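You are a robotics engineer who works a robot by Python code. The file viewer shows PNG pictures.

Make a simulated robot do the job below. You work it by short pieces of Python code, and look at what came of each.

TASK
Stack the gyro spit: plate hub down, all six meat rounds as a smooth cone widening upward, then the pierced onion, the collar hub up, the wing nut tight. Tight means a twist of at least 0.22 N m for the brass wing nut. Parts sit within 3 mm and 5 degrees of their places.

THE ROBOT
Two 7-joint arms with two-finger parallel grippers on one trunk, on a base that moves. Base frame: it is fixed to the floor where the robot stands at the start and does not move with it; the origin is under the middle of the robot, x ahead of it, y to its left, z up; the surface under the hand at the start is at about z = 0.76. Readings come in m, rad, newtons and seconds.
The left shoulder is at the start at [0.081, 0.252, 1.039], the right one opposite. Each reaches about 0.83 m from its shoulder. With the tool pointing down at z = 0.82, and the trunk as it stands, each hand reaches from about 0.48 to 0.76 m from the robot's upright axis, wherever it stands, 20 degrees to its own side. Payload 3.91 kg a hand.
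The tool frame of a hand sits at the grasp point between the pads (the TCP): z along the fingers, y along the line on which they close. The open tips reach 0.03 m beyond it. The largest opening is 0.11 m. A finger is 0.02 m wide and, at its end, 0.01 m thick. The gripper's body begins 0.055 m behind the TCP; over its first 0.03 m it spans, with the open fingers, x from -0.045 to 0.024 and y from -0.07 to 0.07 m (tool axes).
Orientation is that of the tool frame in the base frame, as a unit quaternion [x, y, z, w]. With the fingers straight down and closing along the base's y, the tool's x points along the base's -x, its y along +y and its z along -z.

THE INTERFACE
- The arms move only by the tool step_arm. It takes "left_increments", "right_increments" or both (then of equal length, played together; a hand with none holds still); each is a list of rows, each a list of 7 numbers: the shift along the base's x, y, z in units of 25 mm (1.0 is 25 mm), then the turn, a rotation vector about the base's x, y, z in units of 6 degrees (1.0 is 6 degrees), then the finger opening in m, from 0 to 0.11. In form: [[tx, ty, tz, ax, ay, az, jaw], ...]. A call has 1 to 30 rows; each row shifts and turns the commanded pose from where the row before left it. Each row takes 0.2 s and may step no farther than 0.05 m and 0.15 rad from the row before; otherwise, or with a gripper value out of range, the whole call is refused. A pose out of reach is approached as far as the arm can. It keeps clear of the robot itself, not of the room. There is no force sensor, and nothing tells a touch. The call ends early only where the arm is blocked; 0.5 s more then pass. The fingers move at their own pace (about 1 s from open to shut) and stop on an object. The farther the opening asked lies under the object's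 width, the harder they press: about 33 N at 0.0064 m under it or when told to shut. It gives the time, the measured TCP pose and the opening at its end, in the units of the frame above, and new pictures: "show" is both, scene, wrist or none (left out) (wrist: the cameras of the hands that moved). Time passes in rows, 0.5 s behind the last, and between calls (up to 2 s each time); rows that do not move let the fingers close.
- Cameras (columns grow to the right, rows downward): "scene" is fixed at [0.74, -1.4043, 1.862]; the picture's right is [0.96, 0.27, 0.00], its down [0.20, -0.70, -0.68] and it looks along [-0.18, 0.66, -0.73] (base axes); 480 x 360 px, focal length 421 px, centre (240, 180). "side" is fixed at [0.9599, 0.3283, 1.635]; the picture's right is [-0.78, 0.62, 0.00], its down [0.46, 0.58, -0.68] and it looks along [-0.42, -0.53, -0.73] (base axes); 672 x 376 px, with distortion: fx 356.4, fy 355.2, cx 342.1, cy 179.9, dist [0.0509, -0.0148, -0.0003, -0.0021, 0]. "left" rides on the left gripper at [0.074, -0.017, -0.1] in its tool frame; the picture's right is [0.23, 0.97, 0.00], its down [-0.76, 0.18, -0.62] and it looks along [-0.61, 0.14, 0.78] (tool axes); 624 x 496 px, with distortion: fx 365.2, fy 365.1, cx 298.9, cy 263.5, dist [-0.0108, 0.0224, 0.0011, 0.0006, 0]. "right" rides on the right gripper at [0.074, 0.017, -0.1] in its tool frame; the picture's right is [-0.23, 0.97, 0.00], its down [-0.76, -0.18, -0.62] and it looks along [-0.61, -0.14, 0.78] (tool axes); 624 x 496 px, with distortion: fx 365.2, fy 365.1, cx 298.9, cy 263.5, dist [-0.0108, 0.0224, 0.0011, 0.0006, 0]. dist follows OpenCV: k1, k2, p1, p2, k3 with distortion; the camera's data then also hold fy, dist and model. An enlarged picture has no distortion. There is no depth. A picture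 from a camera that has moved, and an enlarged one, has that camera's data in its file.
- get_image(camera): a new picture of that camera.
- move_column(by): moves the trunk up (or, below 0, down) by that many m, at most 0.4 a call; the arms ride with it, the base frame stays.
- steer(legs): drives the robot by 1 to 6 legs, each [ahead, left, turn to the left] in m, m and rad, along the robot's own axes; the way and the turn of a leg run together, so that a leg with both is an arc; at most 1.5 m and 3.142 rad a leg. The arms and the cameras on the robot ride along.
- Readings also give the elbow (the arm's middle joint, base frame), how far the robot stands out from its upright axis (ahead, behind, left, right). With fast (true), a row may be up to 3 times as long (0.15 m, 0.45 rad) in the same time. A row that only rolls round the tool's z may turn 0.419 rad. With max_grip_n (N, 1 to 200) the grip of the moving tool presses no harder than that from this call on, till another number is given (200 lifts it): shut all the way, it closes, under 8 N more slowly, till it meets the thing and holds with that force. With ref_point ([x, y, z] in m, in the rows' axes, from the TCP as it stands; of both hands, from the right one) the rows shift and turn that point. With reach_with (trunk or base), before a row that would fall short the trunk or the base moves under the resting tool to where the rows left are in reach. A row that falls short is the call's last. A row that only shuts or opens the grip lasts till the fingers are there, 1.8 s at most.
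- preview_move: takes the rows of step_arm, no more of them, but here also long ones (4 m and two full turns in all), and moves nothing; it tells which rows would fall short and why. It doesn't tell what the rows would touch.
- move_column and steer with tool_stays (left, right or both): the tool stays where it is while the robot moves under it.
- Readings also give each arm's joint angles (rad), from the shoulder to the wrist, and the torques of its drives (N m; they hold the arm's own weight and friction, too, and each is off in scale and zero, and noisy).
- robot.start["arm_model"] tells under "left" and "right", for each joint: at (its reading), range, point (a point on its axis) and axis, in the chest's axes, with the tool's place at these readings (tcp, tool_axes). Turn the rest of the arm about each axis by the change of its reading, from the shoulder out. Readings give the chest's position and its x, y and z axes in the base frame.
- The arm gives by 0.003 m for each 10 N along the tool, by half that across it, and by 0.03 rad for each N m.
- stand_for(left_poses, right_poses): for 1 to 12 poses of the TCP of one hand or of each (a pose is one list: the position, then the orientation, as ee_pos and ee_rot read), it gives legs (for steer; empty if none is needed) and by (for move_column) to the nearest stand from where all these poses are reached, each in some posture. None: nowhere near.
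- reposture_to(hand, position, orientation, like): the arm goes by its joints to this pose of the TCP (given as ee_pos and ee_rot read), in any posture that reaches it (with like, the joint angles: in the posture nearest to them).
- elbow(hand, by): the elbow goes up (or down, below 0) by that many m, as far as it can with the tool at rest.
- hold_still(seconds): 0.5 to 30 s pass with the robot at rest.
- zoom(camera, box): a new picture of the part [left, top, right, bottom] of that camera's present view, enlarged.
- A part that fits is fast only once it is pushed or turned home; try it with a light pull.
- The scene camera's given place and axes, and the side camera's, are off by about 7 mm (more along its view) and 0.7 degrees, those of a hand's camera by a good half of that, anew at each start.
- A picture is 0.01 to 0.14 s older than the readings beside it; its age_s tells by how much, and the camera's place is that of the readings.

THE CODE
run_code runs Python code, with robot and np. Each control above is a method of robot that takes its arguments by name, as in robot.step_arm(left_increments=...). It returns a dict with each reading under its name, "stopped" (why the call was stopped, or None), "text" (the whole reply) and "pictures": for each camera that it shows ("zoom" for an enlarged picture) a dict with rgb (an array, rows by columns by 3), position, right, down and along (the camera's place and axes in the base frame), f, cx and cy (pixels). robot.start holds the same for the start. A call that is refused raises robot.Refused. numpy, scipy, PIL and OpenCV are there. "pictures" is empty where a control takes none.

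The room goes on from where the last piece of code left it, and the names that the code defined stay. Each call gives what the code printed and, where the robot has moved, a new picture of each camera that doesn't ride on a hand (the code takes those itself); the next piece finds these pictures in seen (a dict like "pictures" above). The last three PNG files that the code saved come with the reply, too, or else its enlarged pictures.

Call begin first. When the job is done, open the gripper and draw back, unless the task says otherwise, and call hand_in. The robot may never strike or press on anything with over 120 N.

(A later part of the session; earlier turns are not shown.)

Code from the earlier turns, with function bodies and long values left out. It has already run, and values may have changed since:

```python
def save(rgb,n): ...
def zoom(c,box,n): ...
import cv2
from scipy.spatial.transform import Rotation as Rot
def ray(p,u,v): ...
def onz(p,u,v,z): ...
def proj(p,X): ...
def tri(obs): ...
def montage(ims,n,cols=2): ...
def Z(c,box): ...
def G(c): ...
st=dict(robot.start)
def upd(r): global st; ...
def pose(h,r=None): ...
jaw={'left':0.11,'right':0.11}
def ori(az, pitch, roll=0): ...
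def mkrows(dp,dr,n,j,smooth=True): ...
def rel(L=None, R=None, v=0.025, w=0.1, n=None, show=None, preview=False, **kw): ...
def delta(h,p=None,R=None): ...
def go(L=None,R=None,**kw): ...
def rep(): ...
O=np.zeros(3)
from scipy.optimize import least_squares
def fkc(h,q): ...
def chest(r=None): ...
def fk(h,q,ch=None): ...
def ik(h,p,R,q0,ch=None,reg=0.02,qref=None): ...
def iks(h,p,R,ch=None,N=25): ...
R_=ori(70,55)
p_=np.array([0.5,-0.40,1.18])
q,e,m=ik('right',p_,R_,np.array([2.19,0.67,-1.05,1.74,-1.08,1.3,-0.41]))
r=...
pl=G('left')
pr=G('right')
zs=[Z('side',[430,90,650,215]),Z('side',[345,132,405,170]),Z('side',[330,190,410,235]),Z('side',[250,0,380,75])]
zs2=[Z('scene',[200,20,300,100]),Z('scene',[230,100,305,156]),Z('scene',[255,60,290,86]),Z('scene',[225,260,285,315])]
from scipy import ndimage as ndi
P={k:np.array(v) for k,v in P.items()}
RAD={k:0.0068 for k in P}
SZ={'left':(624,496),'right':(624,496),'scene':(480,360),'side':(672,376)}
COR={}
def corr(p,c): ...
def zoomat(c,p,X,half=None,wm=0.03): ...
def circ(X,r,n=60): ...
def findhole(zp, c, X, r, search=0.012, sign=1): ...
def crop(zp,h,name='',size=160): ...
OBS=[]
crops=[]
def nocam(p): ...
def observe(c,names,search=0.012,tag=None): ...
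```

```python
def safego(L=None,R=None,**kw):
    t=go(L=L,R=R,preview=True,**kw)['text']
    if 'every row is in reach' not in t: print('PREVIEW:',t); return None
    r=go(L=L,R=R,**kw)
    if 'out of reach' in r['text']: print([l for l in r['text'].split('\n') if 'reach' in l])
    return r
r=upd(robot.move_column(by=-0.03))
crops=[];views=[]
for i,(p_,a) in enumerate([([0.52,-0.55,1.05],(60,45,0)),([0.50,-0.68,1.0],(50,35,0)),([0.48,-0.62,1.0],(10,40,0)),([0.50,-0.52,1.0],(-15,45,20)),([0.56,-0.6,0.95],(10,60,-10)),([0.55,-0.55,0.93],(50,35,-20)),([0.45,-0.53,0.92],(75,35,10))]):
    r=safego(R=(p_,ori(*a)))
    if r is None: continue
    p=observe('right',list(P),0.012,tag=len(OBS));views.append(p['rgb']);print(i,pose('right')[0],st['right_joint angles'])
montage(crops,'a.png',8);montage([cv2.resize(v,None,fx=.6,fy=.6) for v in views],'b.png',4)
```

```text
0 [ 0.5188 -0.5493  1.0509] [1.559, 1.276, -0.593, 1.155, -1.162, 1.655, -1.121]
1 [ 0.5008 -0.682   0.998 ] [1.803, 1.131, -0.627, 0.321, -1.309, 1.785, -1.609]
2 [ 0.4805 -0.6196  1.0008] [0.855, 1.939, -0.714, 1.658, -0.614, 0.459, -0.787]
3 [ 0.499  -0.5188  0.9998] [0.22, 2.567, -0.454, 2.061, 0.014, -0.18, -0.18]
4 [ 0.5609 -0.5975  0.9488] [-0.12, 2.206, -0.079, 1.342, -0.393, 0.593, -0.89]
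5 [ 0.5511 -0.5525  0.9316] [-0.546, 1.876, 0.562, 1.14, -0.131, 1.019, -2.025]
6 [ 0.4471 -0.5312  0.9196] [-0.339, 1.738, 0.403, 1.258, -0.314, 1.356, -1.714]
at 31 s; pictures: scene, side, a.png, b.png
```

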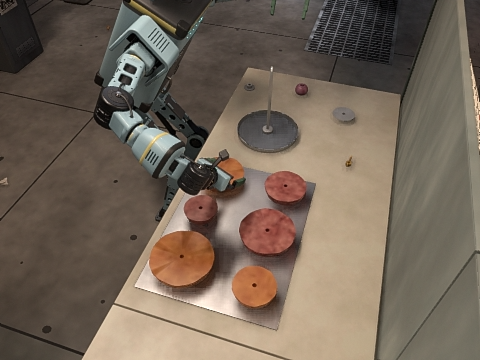

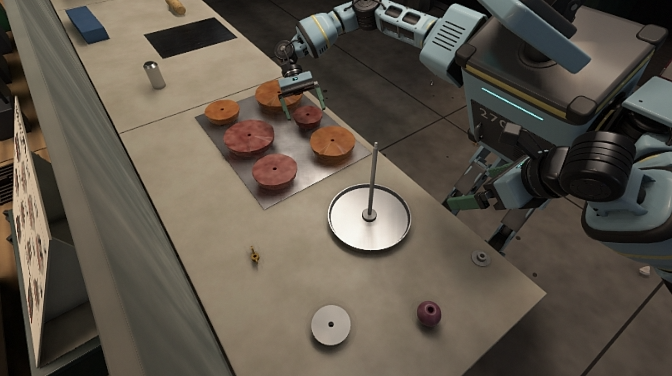

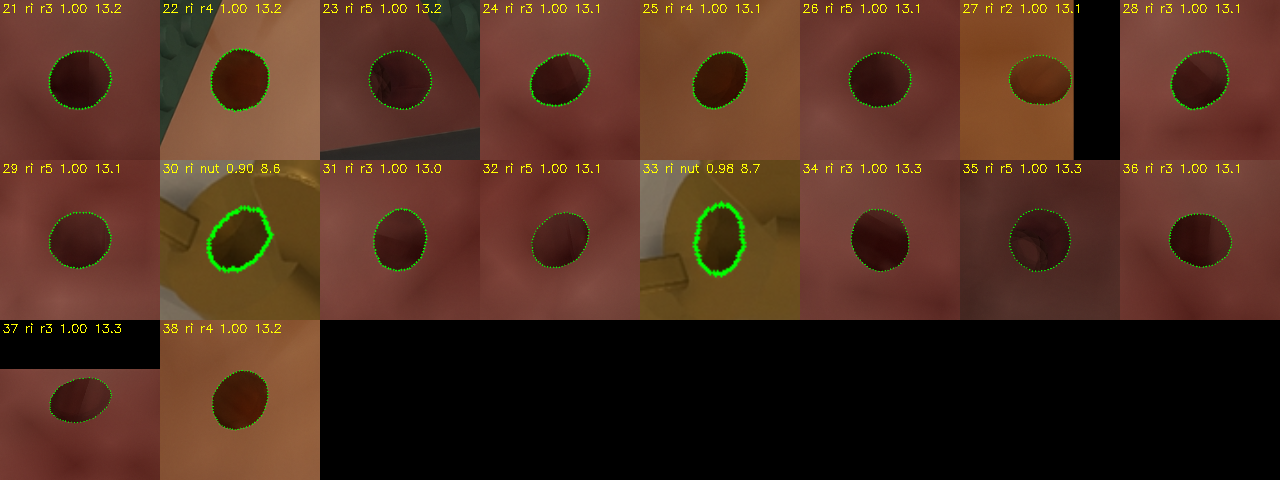

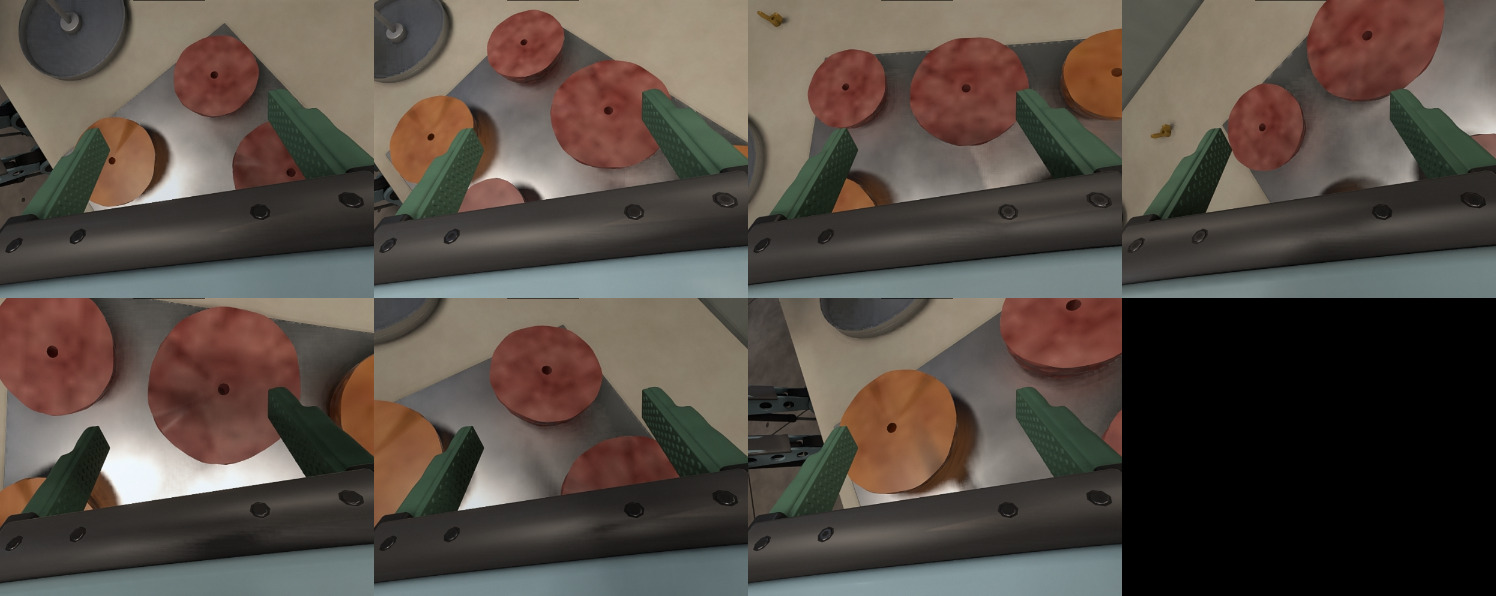

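```python
crops=[];views=[]
def tour(h,lst,names=None):
    for i,(p_,a) in enumerate(lst):
        r=safego(**{h[0].upper():(p_,ori(*a))})
        if r is None: continue
        p=observe(h,names or list(P),0.010,tag=len(OBS));views.append(p['rgb']);print(i,pose(h)[0],st[h+'_joint angles'],st[h+'_elbow'])
tour('right',[([0.40,-0.68,0.95],(50,40,0)),([0.38,-0.74,0.97],(0,45,0)),([0.38,-0.64,1.0],(-40,55,0)),([0.42,-0.5,1.08],(40,35,0)),([0.45,-0.27,1.12],(65,20,0)),([0.47,-0.21,1.11],(70,35,0)),([0.45,-0.40,1.12],(60,35,0))])
tour('left',[([0.5,-0.04,1.12],(-90,30,0)),([0.46,-0.05,1.13],(-55,35,15)),([0.55,0.05,1.05],(-70,30,0)),([0.65,0.08,0.98],(-20,40,0)),([0.70,0.07,0.90],(-10,40,20)),([0.68,0.12,0.92],(-50,40,-20)),([0.45,0.25,0.95],(-95,45,0)),([0.38,0.24,0.90],(-100,45,0))])
montage(crops,'a.png',8);montage([cv2.resize(v,None,fx=.6,fy=.6) for v in views],'b.png',4)
```

```text
0 [ 0.4008 -0.6799  0.9487] [-0.047, 1.457, 0.579, 0.995, -0.796, 1.501, -1.552] [0.0827, -0.5839, 1.0844]
1 [ 0.3788 -0.7395  0.9711] [-0.251, 1.152, 1.147, 1.45, -1.532, 1.178, -0.546] [0.0018, -0.5656, 1.0249]
2 [ 0.3827 -0.6385  1.0011] [-0.403, 1.23, 1.225, 2.011, -2.077, 1.489, 0.759] [0.0103, -0.5743, 1.0534]
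3 [ 0.4192 -0.5017  1.0789] [-0.152, 1.241, 1.134, 1.883, -1.131, 1.288, -0.606] [0.0298, -0.5763, 1.0444]
4 [ 0.4514 -0.2689  1.1202] [-0.147, 1.637, 0.859, 2.129, -0.616, 0.716, -0.859] [0.1118, -0.5826, 1.1329]
5 [ 0.4706 -0.2117  1.1103] [-0.182, 1.96, 0.871, 2.068, -0.679, 0.728, -0.707] [0.1781, -0.5514, 1.2138]
6 [ 0.4472 -0.3998  1.1199] [0.054, 1.529, 0.841, 1.864, -0.843, 1.236, -0.756] [0.0891, -0.5852, 1.1104]
0 [ 0.5006 -0.0408  1.1205] [1.822, 0.391, -0.913, 1.733, -1.41, 1.155, -0.332] [0.3802, 0.3571, 1.0502]
1 [ 0.4572 -0.0493  1.1294] [2.005, 0.396, -1.079, 2.108, -2.021, 1.274, 0.476] [0.3866, 0.3531, 1.1044]
2 [0.5517 0.0518 1.0488] [1.703, 0.672, -0.981, 1.866, -1.607, 0.951, -0.171] [0.3329, 0.4378, 1.029]
3 [0.6495 0.0785 0.9815] [1.71, 0.489, -1.124, 1.733, -2.464, 1.23, 0.789] [0.3582, 0.3843, 1.0192]
4 [0.7006 0.0702 0.899 ] [1.703, 0.356, -1.297, 1.438, -2.63, 1.105, 0.639] [0.3713, 0.3398, 1.0068]
5 [0.6785 0.1208 0.9206] [1.63, 0.583, -1.075, 1.433, -1.824, 0.883, 0.154] [0.3396, 0.4131, 1.0001]
6 [0.4505 0.2504 0.9501] [1.426, 1.15, -0.862, 1.92, -1.11, 1.319, -1.018] [0.2048, 0.5475, 1.034]
7 [0.3811 0.2385 0.8991] [1.237, 1.281, -0.885, 2.128, -1.129, 1.164, -1.124] [0.1618, 0.564, 1.041]
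at 66 s; pictures: scene, side, a.png, b.png
```

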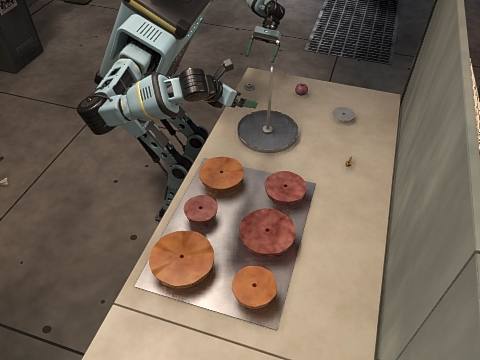

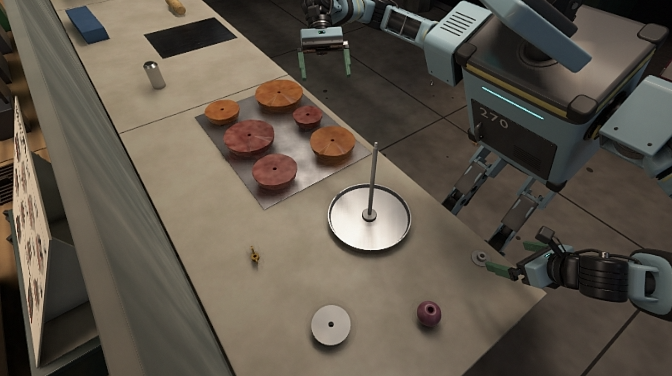

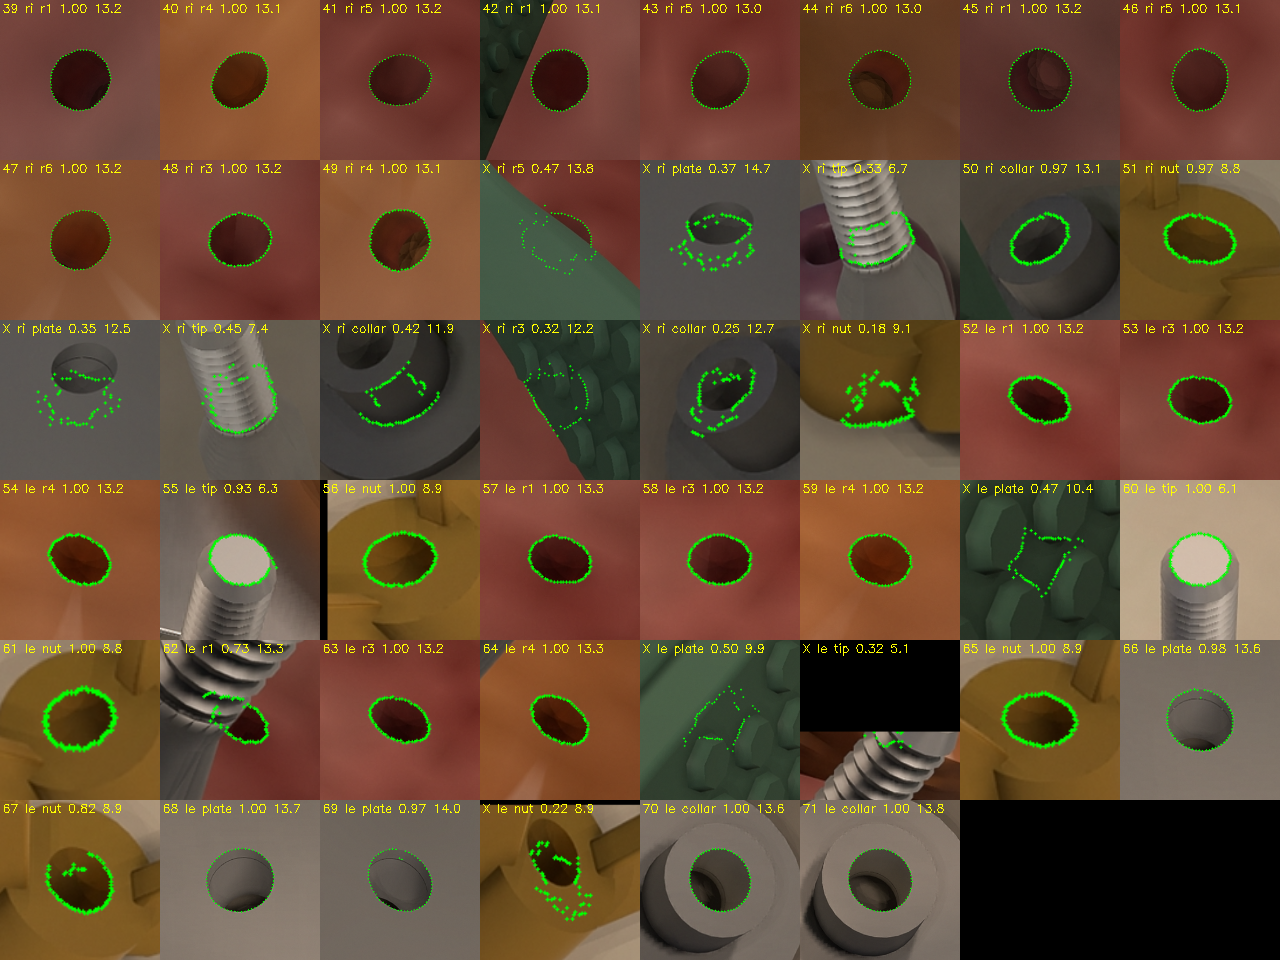

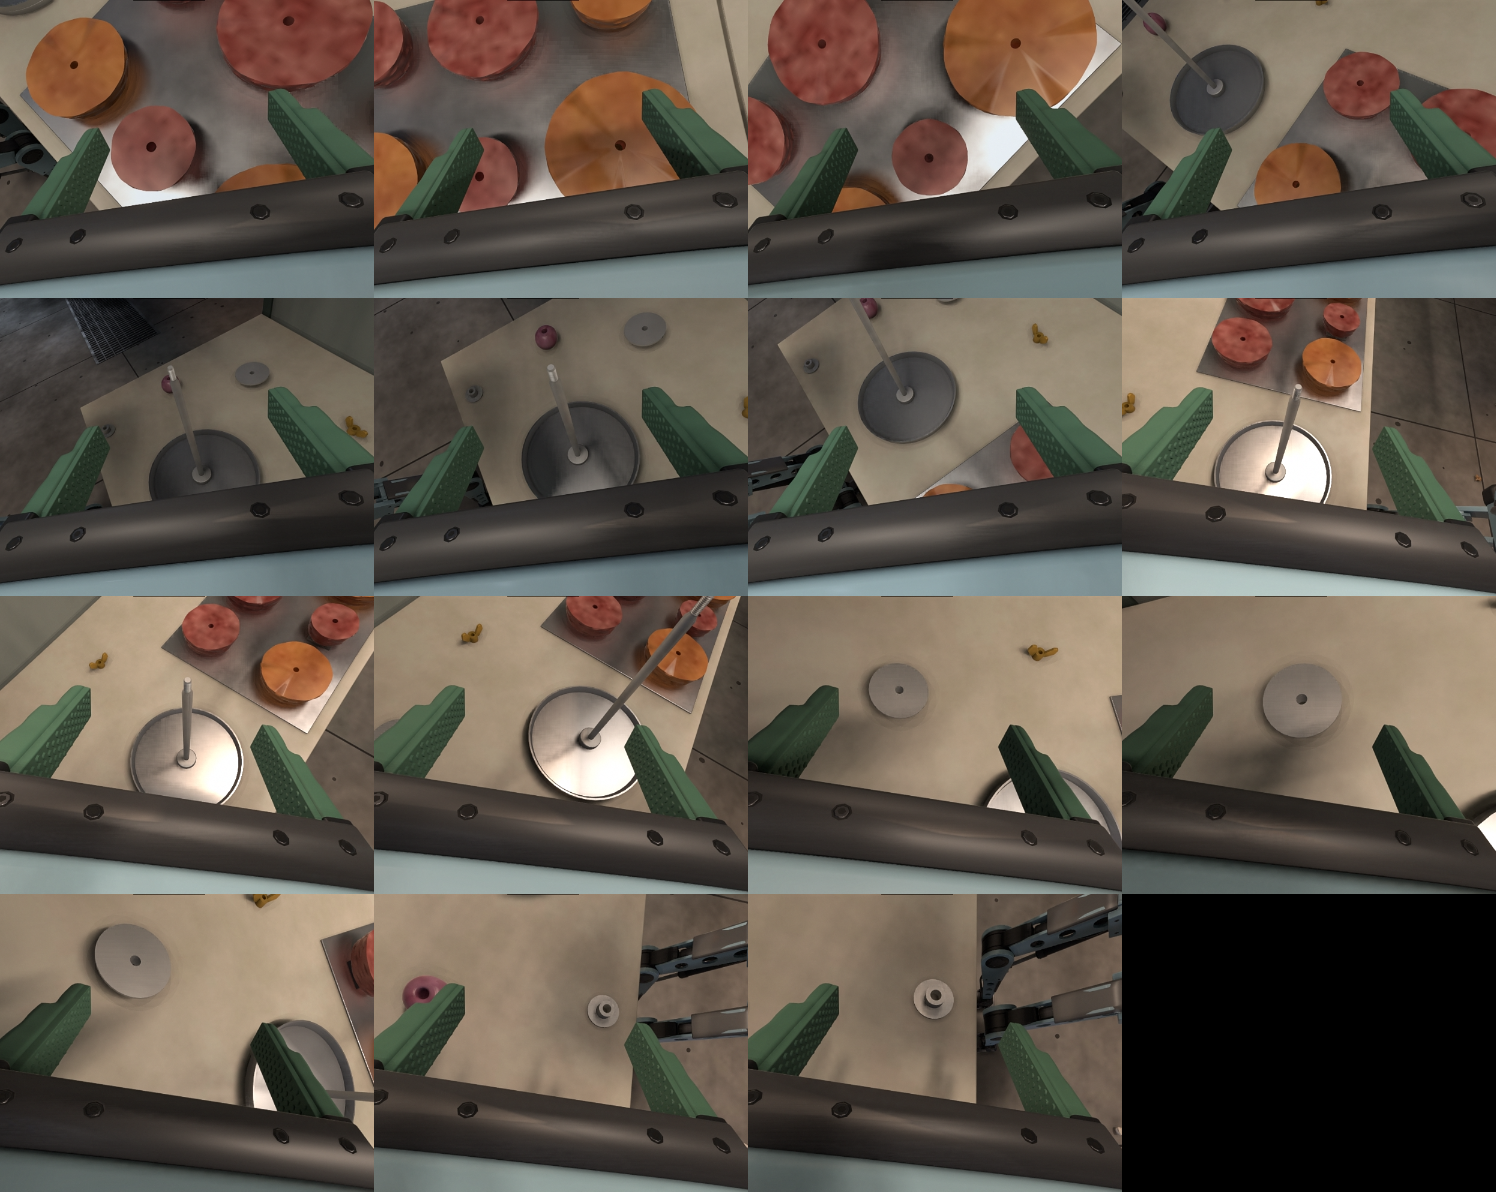

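```python
BAD={62,67}
cams=['left','right','side','scene']
for c in ('left','right'):
    T=[];Rv=[];seen_=set()
    for o in OBS:
        if o['c']==c and o['tag'] not in seen_:
            seen_.add(o['tag']);t,R=o['tcp'];p=o['p'];T.append(R.inv().apply(p['position']-t));Rv.append(R.inv()*Rot.from_matrix(np.stack([p['right'],p['down'],p['along']],1)))
    m=Rot.concatenate(Rv).mean();print(c,np.mean(T,0),np.std(T,0),np.std([(m.inv()*x).as_rotvec() for x in Rv],0))
    globals()['NOM_'+c]=(np.mean(T,0),m)
def BA(src='cam',st_=0.0006,sr_=0.001,verbose=True):
    obs=[o for i,o in enumerate(OBS) if i not in BAD];names=sorted({o['k'] for o in obs})
    vs=sorted({(o['c'],o['tag']) for o in obs if o['c'] in jaw})
    pre=[]
    for o in obs:
        p=o['p'];M=Rot.from_matrix(np.stack([p['right'],p['down'],p['along']],1)).as_matrix();t=np.array(p['position'])
        if src!='cam' and o['c'] in jaw:
            n=globals()['NOM_'+o['c']];t2=o['tcp'][0]+o['tcp'][1].apply(n[0]);M2=(o['tcp'][1]*n[1]).as_matrix()
            if src=='tcp': t,M=t2,M2
            else: t=(t+t2)/2;M=Rot.from_matrix((M+M2)/2).as_matrix()
        pre.append((M,t,(o['uv']-[p['cx'],p['cy']])/p['f']))
    Ms=np.array([x[0] for x in pre]);ts=np.array([x[1] for x in pre]);xy=np.array([x[2] for x in pre])
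    ci=np.array([cams.index(o['c']) for o in obs]);ki=np.array([names.index(o['k']) for o in obs]);vi=np.array([vs.index((o['c'],o['tag'])) if o['c'] in jaw else len(vs) for o in obs])
    def f(x,raw=False):
        C=x[:24].reshape(4,6);X=x[24:24+3*len(names)].reshape(-1,3);V=np.r_[x[24+3*len(names):].reshape(-1,6),np.zeros((1,6))]
        d=C[ci]+V[vi];pc=np.einsum('nji,nj->ni',Ms,X[ki]-ts)-d[:,:3];pc=Rot.from_rotvec(d[:,3:]).inv().apply(pc)
        e=pc[:,:2]/pc[:,2:]-xy
        if raw: return e*pc[:,2:]*1000,V
        sig=np.array([[.003]*3+[.005]*3]*2+[[.008]*3+[.01]*3]*2)
        return np.r_[(e/0.0004).ravel(),(C/sig).ravel(),(V[:-1]/([st_]*3+[sr_]*3)).ravel()]
    x0=np.r_[np.zeros(24),np.concatenate([P[k] for k in names]),np.zeros(6*len(vs))]
    s=least_squares(f,x0,loss='soft_l1',f_scale=2,x_scale=0.001);e,V=f(s.x,True)
    sd=np.sqrt(np.diag(np.linalg.inv(s.jac.T@s.jac)))
    print(src,'cost',s.cost,'rms mm',e.std(),'view corr sd',V.std(0))
    C={c:s.x[6*i:6*i+6] for i,c in enumerate(cams)};X={k:s.x[24+3*i:27+3*i] for i,k in enumerate(names)}
    if verbose:
        for i,c in enumerate(cams): print(c,C[c],sd[6*i:6*i+6])
        for i,k in enumerate(names): print(k,X[k],sd[24+3*i:27+3*i])
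    return C,X
C1,X1=BA('cam');C2,X2=BA('tcp',verbose=False);C3,X3=BA('avg')
```

```text
left [ 0.0738 -0.017  -0.1001] [0.0007 0.0005 0.0008] [0.0014 0.0011 0.0013]
right [ 0.0744  0.0174 -0.0999] [0.0008 0.0007 0.0012] [0.0013 0.0011 0.0018]
cam cost 27.766736384127274 rms mm 0.07532551568670728 view corr sd [0.0004 0.0005 0.0003 0.0005 0.0004 0.0004]
left [ 0.002  -0.      0.0033 -0.0028 -0.0063  0.0017] [0.0007 0.0008 0.001  0.0016 0.0013 0.001 ]
right [-0.0009  0.0021  0.0018  0.0003 -0.0045 -0.0021] [0.0005 0.0005 0.0009 0.0011 0.001  0.001 ]
side [-0.0042  0.0029  0.0008 -0.0008 -0.0011 -0.0024] [0.0023 0.0021 0.0012 0.0018 0.0019 0.0013]
scene [-0.0013  0.0042 -0.0143  0.0059  0.0019 -0.0045] [0.003  0.0028 0.0025 0.0018 0.002  0.0019]
collar [0.3496 0.1642 0.7767] [0.0006 0.0006 0.0011]
nut [ 0.8343 -0.2197  0.7727] [0.0005 0.0005 0.0009]
plate [0.7846 0.0592 0.7825] [0.0005 0.0005 0.0012]
r1 [ 0.3884 -0.6089  0.8131] [0.0004 0.0004 0.0009]
r2 [ 0.6253 -0.8326  0.813 ] [0.0006 0.0007 0.001 ]
r3 [ 0.6347 -0.4376  0.8131] [0.0004 0.0004 0.0009]
r4 [ 0.4047 -0.4344  0.813 ] [0.0003 0.0004 0.0008]
r5 [ 0.6174 -0.6371  0.813 ] [0.0004 0.0005 0.0009]
r6 [ 0.3966 -0.7991  0.8133] [0.0005 0.0006 0.0011]
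tip [ 0.5016 -0.1273  1.066 ] [0.0006 0.0008 0.0013]
tcp cost 36.64150239103793 rms mm 0.07621033686676719 view corr sd [0.0003 0.0006 0.0004 0.0006 0.0005 0.0007]
avg cost 20.720139531093132 rms mm 0.060818628593468975 view corr sd [0.0003 0.0004 0.0002 0.0004 0.0004 0.0004]
left [ 0.0021  0.      0.0035 -0.0025 -0.0062  0.0015] [0.0007 0.0008 0.001  0.0016 0.0013 0.001 ]
right [-0.0008  0.0019  0.0016 -0.0003 -0.0048 -0.0022] [0.0005 0.0005 0.0009 0.0011 0.001  0.001 ]
side [-0.0036  0.0029  0.0012 -0.0006 -0.0017 -0.0026] [0.0023 0.0021 0.0012 0.0017 0.0019 0.0013]
scene [-0.0011  0.0051 -0.0141  0.0066  0.0018 -0.0046] [0.0029 0.0027 0.0024 0.0018 0.002  0.0019]
collar [0.3498 0.164  0.7775] [0.0006 0.0005 0.0011]
nut [ 0.834  -0.2195  0.7729] [0.0005 0.0005 0.0009]
plate [0.7843 0.0591 0.7828] [0.0005 0.0005 0.0012]
r1 [ 0.3884 -0.609   0.8132] [0.0004 0.0004 0.0009]
r2 [ 0.6255 -0.8326  0.8133] [0.0006 0.0006 0.001 ]
r3 [ 0.6347 -0.4377  0.8132] [0.0004 0.0004 0.0009]
r4 [ 0.4047 -0.4345  0.8131] [0.0003 0.0004 0.0009]
r5 [ 0.6174 -0.6372  0.8133] [0.0004 0.0004 0.0009]
r6 [ 0.3967 -0.7993  0.8135] [0.0005 0.0005 0.0011]
tip [ 0.5014 -0.1273  1.0656] [0.0006 0.0008 0.0013]
at 66 s; pictures: none, as the robot has not moved
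```

```python
COR=C3;P.update(X3);RAD['tip']=0.0031;RAD['nut']=0.0044
for k in ['r1','r2','r3','r4','r5','r6','plate','collar']: RAD[k]=0.0066
P['onion']=np.array([0.585,0.183,0.805])
def zc(c,X,wm=0.05):
    p=G(c);zp=zoomat(c,p,X,wm=wm)
    return corr(zp,c) if zp else None
safego(L=([0.40,0.33,0.88],ori(-95,10)))
v1=zc('left',P['collar']-[0,0,0.008],0.025);v1b=zc('left',[0.5014,-0.1273,0.78],0.05);v1c=zc('left',P['r4']-[0,0,0.025],0.07)
safego(L=([0.50,0.33,0.88],ori(-55,10)))
v2=zc('left',P['onion']-[0,0,0.02],0.04);v3=zc('left',P['plate']-[0,0,0.01],0.04);v4=zc('left',P['nut'],0.025)
rep()
VV=[v1,v1b,v1c,v2,v3,v4]
montage([v['rgb'] for v in VV if v],'a.png',3);print([v is not None for v in VV],v1['rgb'].shape)
```

```text
left [0.4988 0.3297 0.8807] z [ 0.559 -0.811 -0.173] x [ 0.099 -0.143  0.985] gap 0.1102 q [0.813, 1.339, -0.747, 1.801, -0.098, 0.564, -1.953] tq [9.2, 14.76, 11.43, 0.25, 0.52, 0.63, -0.07] el [0.1174, 0.5733, 1.0302]
right [ 0.4473 -0.3995  1.12  ] z [ 0.401  0.712 -0.576] x [0.28  0.503 0.818] gap 0.1097 q [0.054, 1.529, 0.84, 1.864, -0.843, 1.236, -0.757] tq [6.72, 11.97, 7.85, -0.22, 0.38, -0.5, 0.04] el [0.0888, -0.5863, 1.1121]
t 69.7 base [0.0041, -0.0017, 0.001] chest [0.0518, 0.0005, 1.1227] [0.57, 0.299, 0.64, 0.647]
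[True, True, False, True, True, True] (497, 624, 3)
at 70 s; pictures: scene, side, a.png
```

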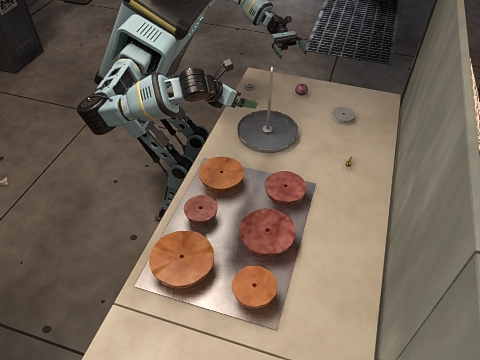

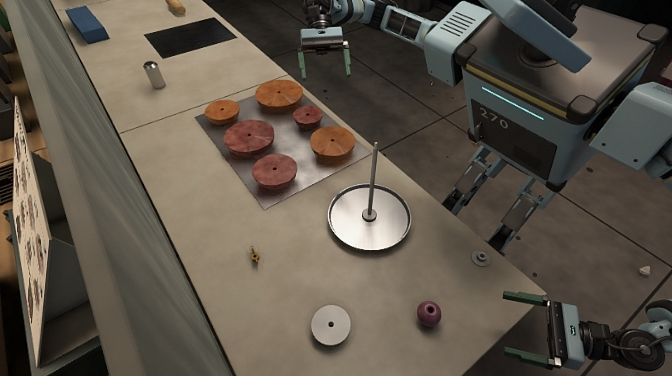

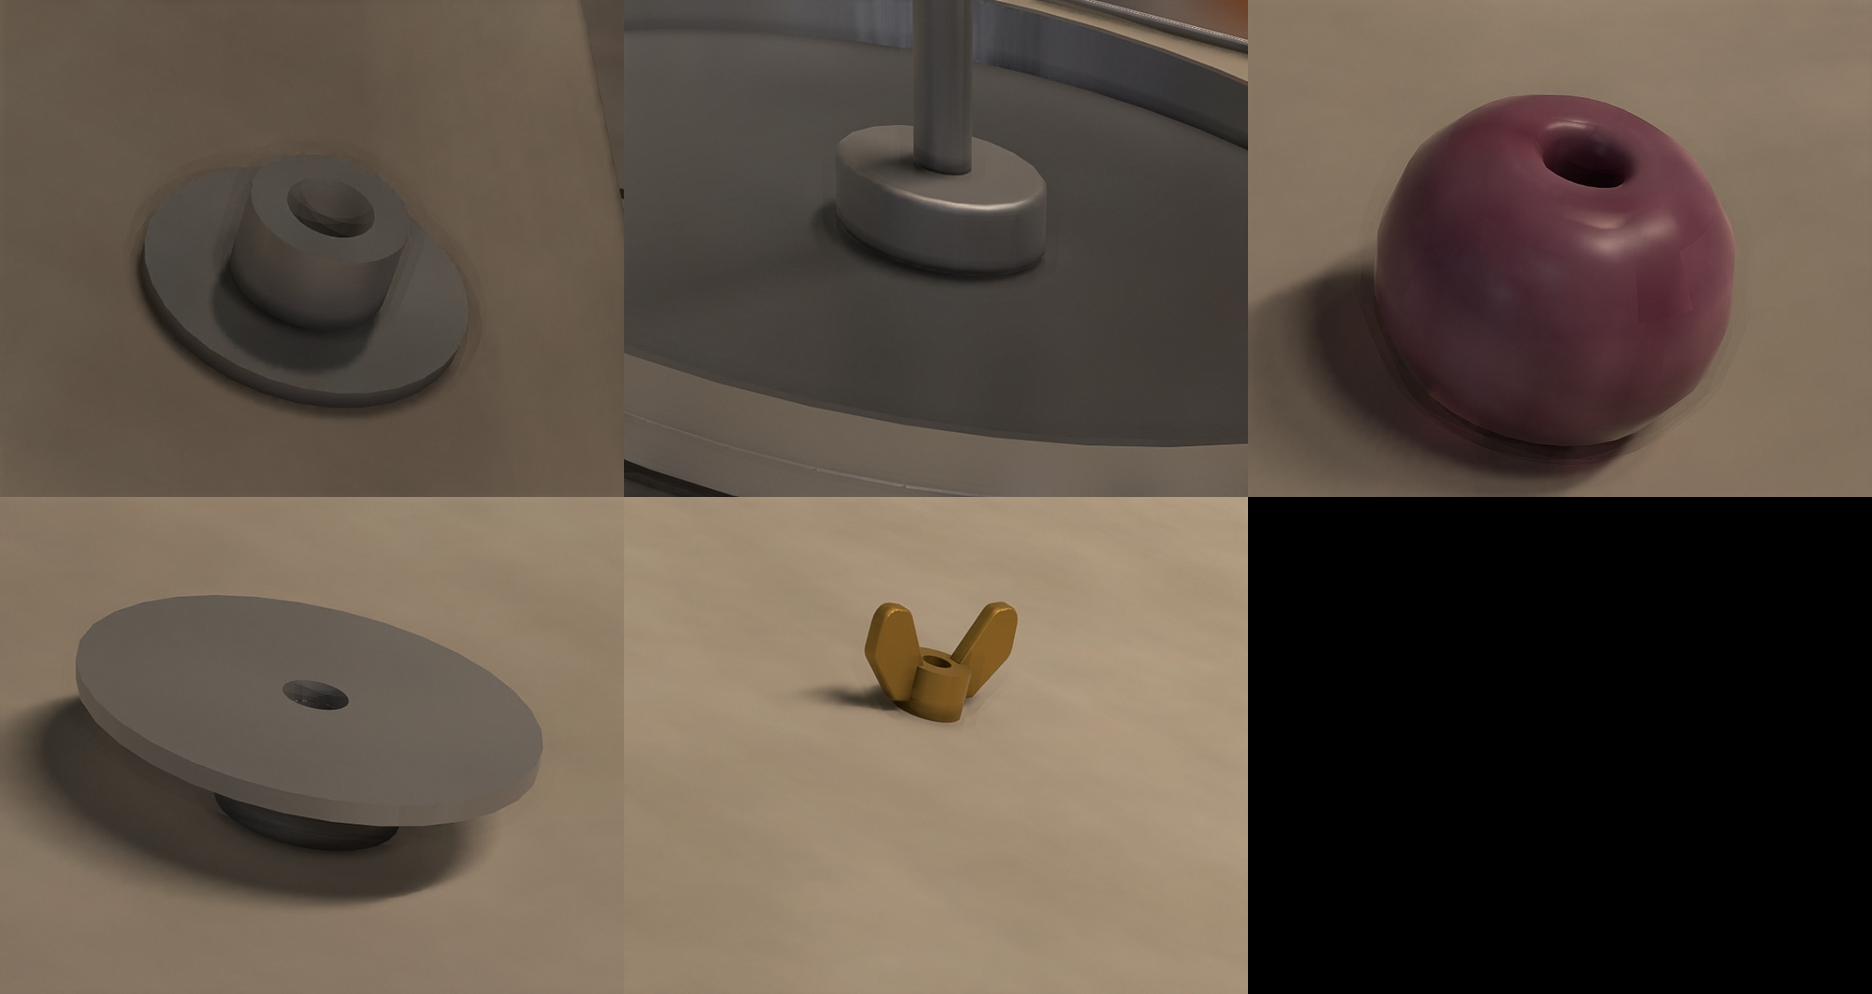

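```python
def fitc(p,uv,z):
    X=np.array([onz(p,u,v,z) for u,v in uv])[:,:2]
    s=least_squares(lambda x:np.linalg.norm(X-x[:2],axis=1)-x[2],[*X.mean(0),0.02]);return s.x,np.abs(s.fun).max()
def zfor(p,uv,c,r=None):
    f=lambda x:np.linalg.norm(np.array([onz(p,u,v,x[0]) for u,v in uv])[:,:2]-c[:2],axis=1)-(x[1] if r is None else r)
    return least_squares(f,[0.77,0.02]).x
c,e=fitc(v3,[(76,170),(217,98),(400,136),(542,245),(400,309),(200,272)],0.7828);print('plate top',c,e)
print('plate bottom edge',zfor(v3,[(400,329),(200,290),(300,318)],c,c[2]))
print('plate hub',zfor(v3,[(215,298),(260,338),(340,353),(398,332)],c))
c,e=fitc(v1,[(251,195),(310,155),(407,220),(345,263),(280,238)],0.7775);print('collar hub',c,e)
print('collar disc top',zfor(v1,[(145,245),(200,170),(468,310),(350,393),(220,355)],c))
print('boss top',zfor(v1b,[(837-624,157),(900-624,125),(1046-624,188),(980-624,207)],P['tip']))
print('boss bot',zfor(v1b,[(837-624,215),(900-624,259),(980-624,272),(1045-624,250)],P['tip']))
for u,v in [(1375,280),(1735,265),(1550,95),(1570,445)]: print(ray(v2,u-1248,v)[1])
sd=corr(Z('side',[400,290,460,335]),'side')
print('onion hole',tri([(v2,1588-1248,152),(sd,340,544-378)]),'center',tri([(v2,1555-1248,272),(sd,328,576-378)]))
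print('onion dia',360/v2['f']*((P['onion']-v2['position'])@v2['along']))
sd=corr(Z('side',[230,235,290,275]),'side')
print('wing tips',tri([(v4,890-624,604-497),(sd,306,246)]),tri([(v4,1002-624,604-497),(sd,257,108)]))
sd=corr(Z('side',[345,132,405,170]),'side')
for v in (106,166,180): 
    o,d=ray(sd,343,v);k=((P['tip']-o)[:2]@d[:2])/(d[:2]@d[:2]);print(v,o+k*d)
```

```text
plate top [0.7835 0.061  0.0459] 0.0009661272575549537
plate bottom edge [0.7793 0.02  ]
plate hub [0.7613 0.0188]
collar hub [0.3492 0.1641 0.0118] 0.00014926313515603758
collar disc top [0.7652 0.0252]
boss top [0.7865 0.0214]
boss bot [0.7743 0.0219]
[ 0.4518 -0.6508 -0.6101]
[ 0.3143 -0.7626 -0.5654]
[ 0.4286 -0.738  -0.5211]
[ 0.3334 -0.6788 -0.6543]
onion hole (array([0.5844, 0.1834, 0.8038]), [np.float64(7.280101834264078e-05), np.float64(7.280101834260618e-05)]) center (array([0.5841, 0.1839, 0.7814]), [np.float64(0.00018732566149896318), np.float64(0.00018732566149891455)])
onion dia 0.054755820047052324
wing tips (array([ 0.8386, -0.1942,  0.7876]), [np.float64(0.001038274710644366), np.float64(0.0010382747106444752)]) (array([ 0.8289, -0.2416,  0.7875]), [np.float64(0.0008504626825318961), np.float64(0.0008504626825319515)])
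106 [ 0.5017 -0.1276  1.0668]
166 [ 0.5008 -0.1266  1.0474]
180 [ 0.5006 -0.1264  1.0428]
at 70 s; pictures: 220_zoom.png, 221_zoom.png, 222_zoom.png
```

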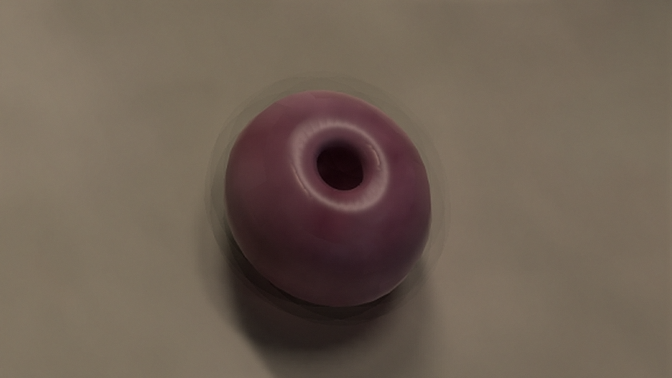

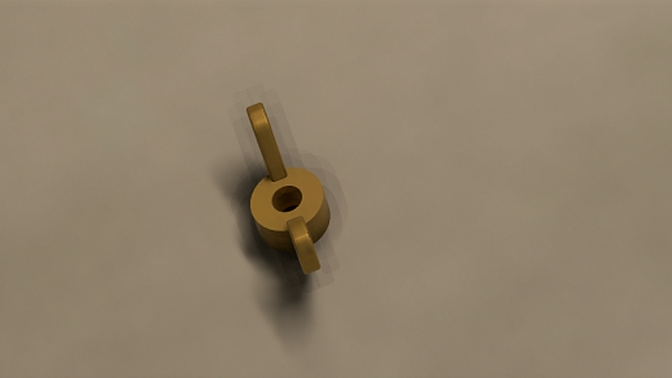

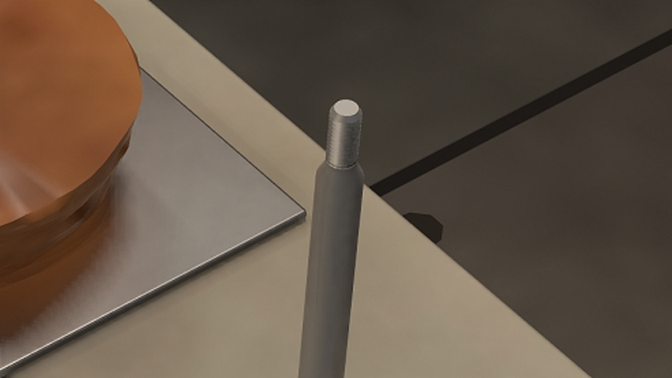

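```python
P['onion']=np.array([0.5843,0.1836,0.804])
safego(L=([0.60,0.22,0.93],ori(-40,30)))
Rg=ori(-35,35);zt=Rg.as_matrix()[:,2]
pg=np.array([0.784,0.060,0.781])-0.018*zt
safego(L=(pg+[0,0,0.06],Rg));rep()
def hole_tool(c,X,r=0.0066,sign=1,search=0.006):
    p=G(c);zp=zoomat(c,p,X,wm=0.018);h=findhole(zp,c,X,r,search,sign);return zp,h
base=None
for d in [O,[0.01,0,0],[-0.01,0,0],[0,0.01,0],[0,-0.01,0],[0,0,0.03],[0,0,-0.03],[0.001,0,0],[0.001,0,0],[-0.002,0,0],O]:
    rel(L=(d,O),n=2)
    zp,h=hole_tool('left',P['plate'])
    if base is None: base=nocam(zp)
    q=dict(zp);q.update({k:base[k] for k in('position','right','down','along')})
    print(d,'seen w/ first pose',onz(corr(q,'left'),*h['uv'],0.7828)*1000,'reading',pose('left')[0]*1000,round(h['inl'],2))
save(G('left')['rgb'],'a.png')
```

```text
left [0.771  0.0696 0.8509] z [ 0.668 -0.471 -0.576] x [ 0.473 -0.329  0.818] gap 0.1102 q [1.874, 0.274, -1.709, 0.904, -1.691, 0.346, 0.103] tq [26.28, 1.77, 8.83, -1.34, -0.19, -1.03, 0.11] el [0.3871, 0.3136, 1.0435]
right [ 0.4473 -0.3995  1.1201] z [ 0.401  0.712 -0.576] x [0.28  0.503 0.818] gap 0.1097 q [0.054, 1.529, 0.84, 1.864, -0.843, 1.236, -0.757] tq [6.52, 11.5, 7.83, -0.28, 0.39, -0.51, 0.02] el [0.0895, -0.5842, 1.113]
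t 75.2 base [0.0041, -0.0017, 0.001] chest [0.0507, -0.0002, 1.1226] [0.833, 0.299, 0.386, 0.647]
[0. 0. 0.] seen w/ first pose [783.6629  59.6887 782.8   ] reading [771.1  69.6 850.9] 1.0
[0.01, 0, 0] seen w/ first pose [773.1712  60.6376 782.8   ] reading [781.2  68.1 851.6] 0.72
[-0.01, 0, 0] seen w/ first pose [783.6384  59.5027 782.8   ] reading [771.2  69.3 852.2] 1.0
[0, 0.01, 0] seen w/ first pose [784.1026  49.2474 782.8   ] reading [770.9  79.1 850.5] 1.0
[0, -0.01, 0] seen w/ first pose [782.8177  59.0358 782.8   ] reading [771.7  70.5 850.5] 1.0
[0, 0, 0.03] seen w/ first pose [778.4456  66.6381 782.8   ] reading [771.1  68.7 881.2] 0.68
[0, 0, -0.03] seen w/ first pose [782.2826  60.2504 782.8   ] reading [772.7  69.5 851.5] 1.0
[0.001, 0, 0] seen w/ first pose [781.5267  59.8181 782.8   ] reading [772.5  69.3 850.5] 1.0
[0.001, 0, 0] seen w/ first pose [781.6286  59.9491 782.8   ] reading [772.5  69.2 850.5] 1.0
[-0.002, 0, 0] seen w/ first pose [783.7606  60.0048 782.8   ] reading [770.5  69.3 850.7] 1.0
[0. 0. 0.] seen w/ first pose [783.5785  59.7196 782.8   ] reading [770.6  69.5 850.8] 1.0
at 83 s; pictures: scene, side, a.png
```

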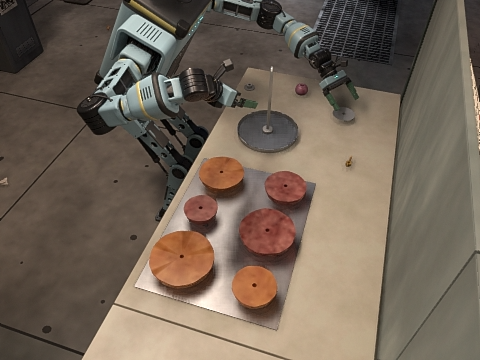

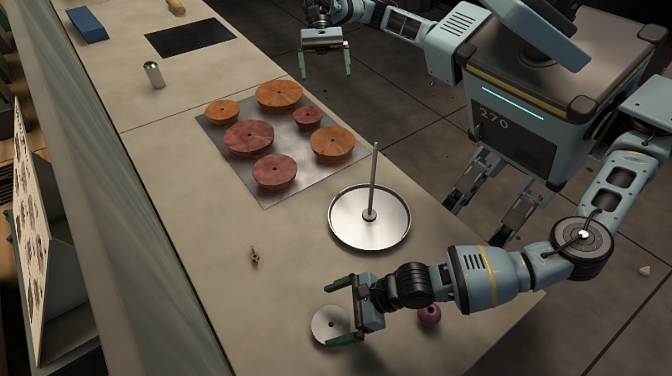

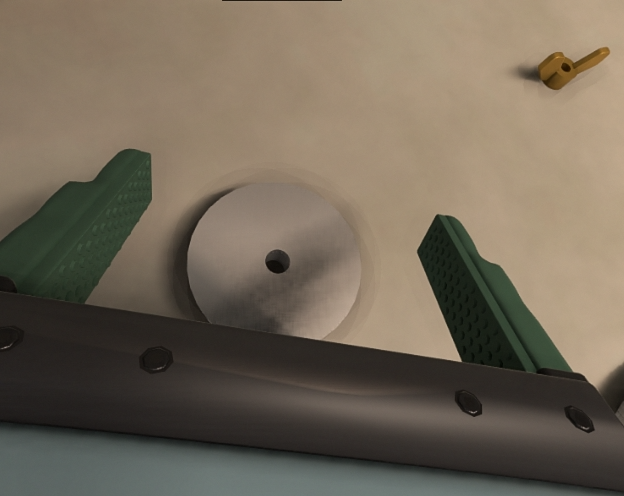

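```python
cmd={h:pose(h) for h in jaw}
cmd['left']=(np.array([0.7712,0.0694,0.851]),cmd['left'][1])
free={'left':True,'right':True}
_rel=rel
def rel(L=None,R=None,**kw):
    r=_rel(L,R,**kw)
    if kw.get('preview'): return r
    bad=r.get('stopped') or 'out of reach' in r['text']
    if bad: print('!!',[l for l in r['text'].split('\n') if 'reach' in l or 'block' in l or 'stop' in l])
    for h,x in(('left',L),('right',R)):
        if x is None: continue
        if bad: cmd[h]=pose(h);continue
        p=cmd[h][0]+np.array(x[0]);R_=Rot.from_rotvec(np.array(x[1],float))*cmd[h][1]
        if free[h]:
            pm,Rm=pose(h);p=p+0.2*(pm-p);R_=Rot.from_rotvec(0.2*(Rm*R_.inv()).as_rotvec())*R_
        cmd[h]=(p,R_)
    return r
def delta(h,p=None,R=None):
    p0,R0=cmd[h]
    return (np.zeros(3) if p is None else np.array(p)-p0, np.zeros(3) if R is None else (R*R0.inv()).as_rotvec())
def grip(h,j,n=1,**kw):
    hs=['left','right'] if h=='both' else [h]
    for x in hs: jaw[x]=j
    return rel(**{x[0].upper():(O,O) for x in hs},n=n,**kw)
def err(h):
    pm,Rm=pose(h);return ((pm-cmd[h][0])*1000).round(1),np.degrees((Rm*cmd[h][1].inv()).as_rotvec()).round(2)
go(L=(pg+[0,0,0.015],Rg),v=0.01)
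go(L=(pg,Rg),v=0.005);print(err('left'))
a=G('left')['rgb'];b=zc('side',P['plate'],0.08)['rgb'];c=zc('scene',P['plate'],0.08)['rgb']
montage([a,b,c],'a.png',3)
```

```text
(array([-0.3,  1.5, -0.1]), array([-0.03,  0.04,  0.05]))
at 86 s; pictures: scene, side
```

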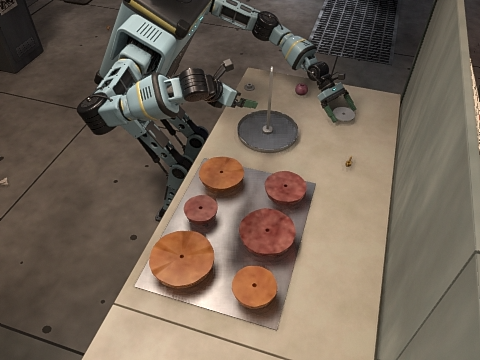

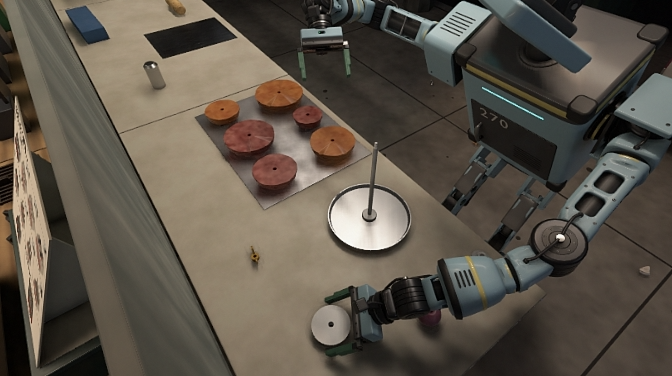

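View /workdir/runs/start0/a.png

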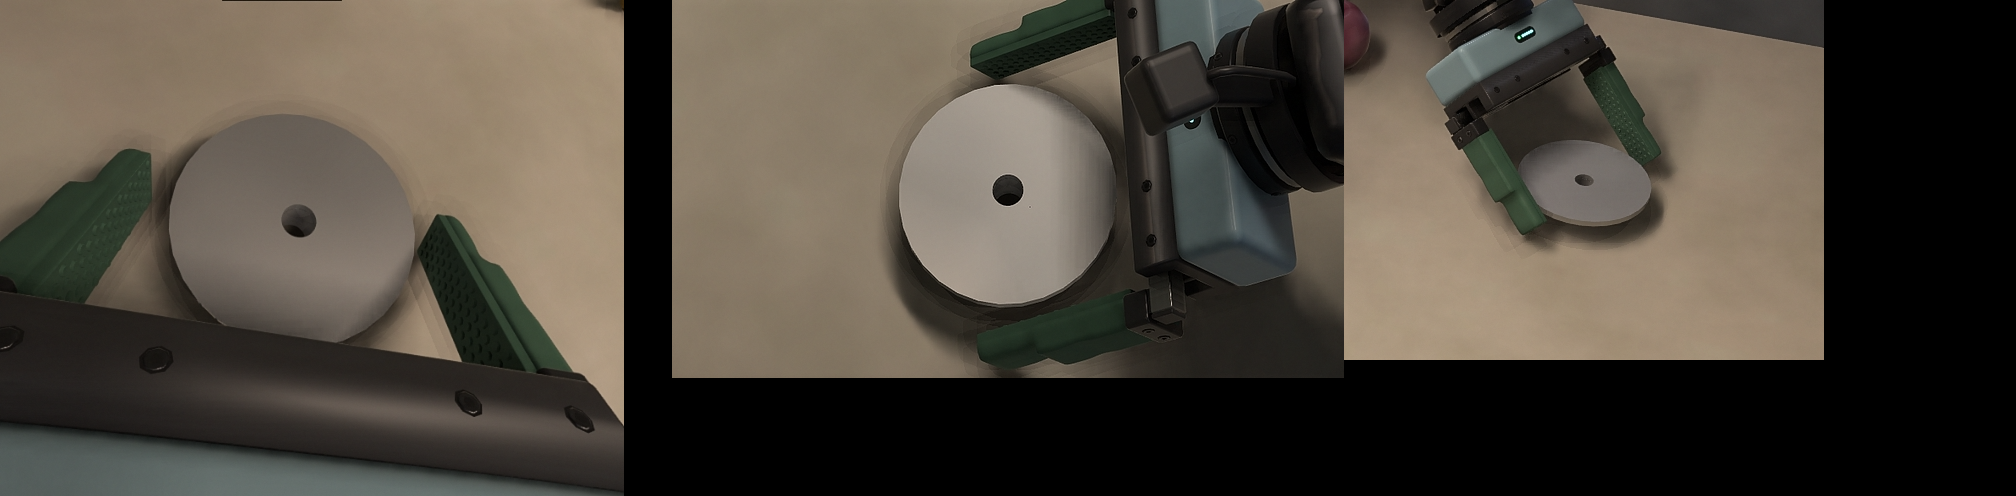

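```python
r=grip('left',0.0,max_grip_n=25);print(st['left_finger_gap'],err('left'))
zp,h=hole_tool('left',P['plate']);X=onz(corr(zp,'left'),*h['uv'],0.7828);print(X,h['uv'],h['inl'],cmd['left'][1].inv().apply(X-cmd['left'][0]))
ray0=(h['uv']-[zp['cx'],zp['cy']])/zp['f']
a=G('left')['rgb']
rel(L=([0,0,0.04],O),v=0.008);print(st['left_finger_gap'],err('left'))
zp,h=hole_tool('left',P['plate']+[0,0,0.04]);print(ray0,(h['uv']-[zp['cx'],zp['cy']])/zp['f'])
b=G('left')['rgb'];c=zc('scene',P['plate']+[0,0,0.04],0.06)['rgb']
montage([a,b,c],'a.png',3)
```

```text
0.0874 (array([-0.3,  1. , -0.2]), array([-0.03,  0.04,  0.04]))
[0.7844 0.0602 0.7828] [299.4353 253.3627] 1.0 [0.0019 0.0001 0.0175]
0.0874 (array([-0.3,  0.5,  0.8]), array([ 0.09,  0.08, -0.14]))
[-0.0072 -0.1196] [-0.0072 -0.1197]
at 89 s; pictures: scene, side, a.png
```

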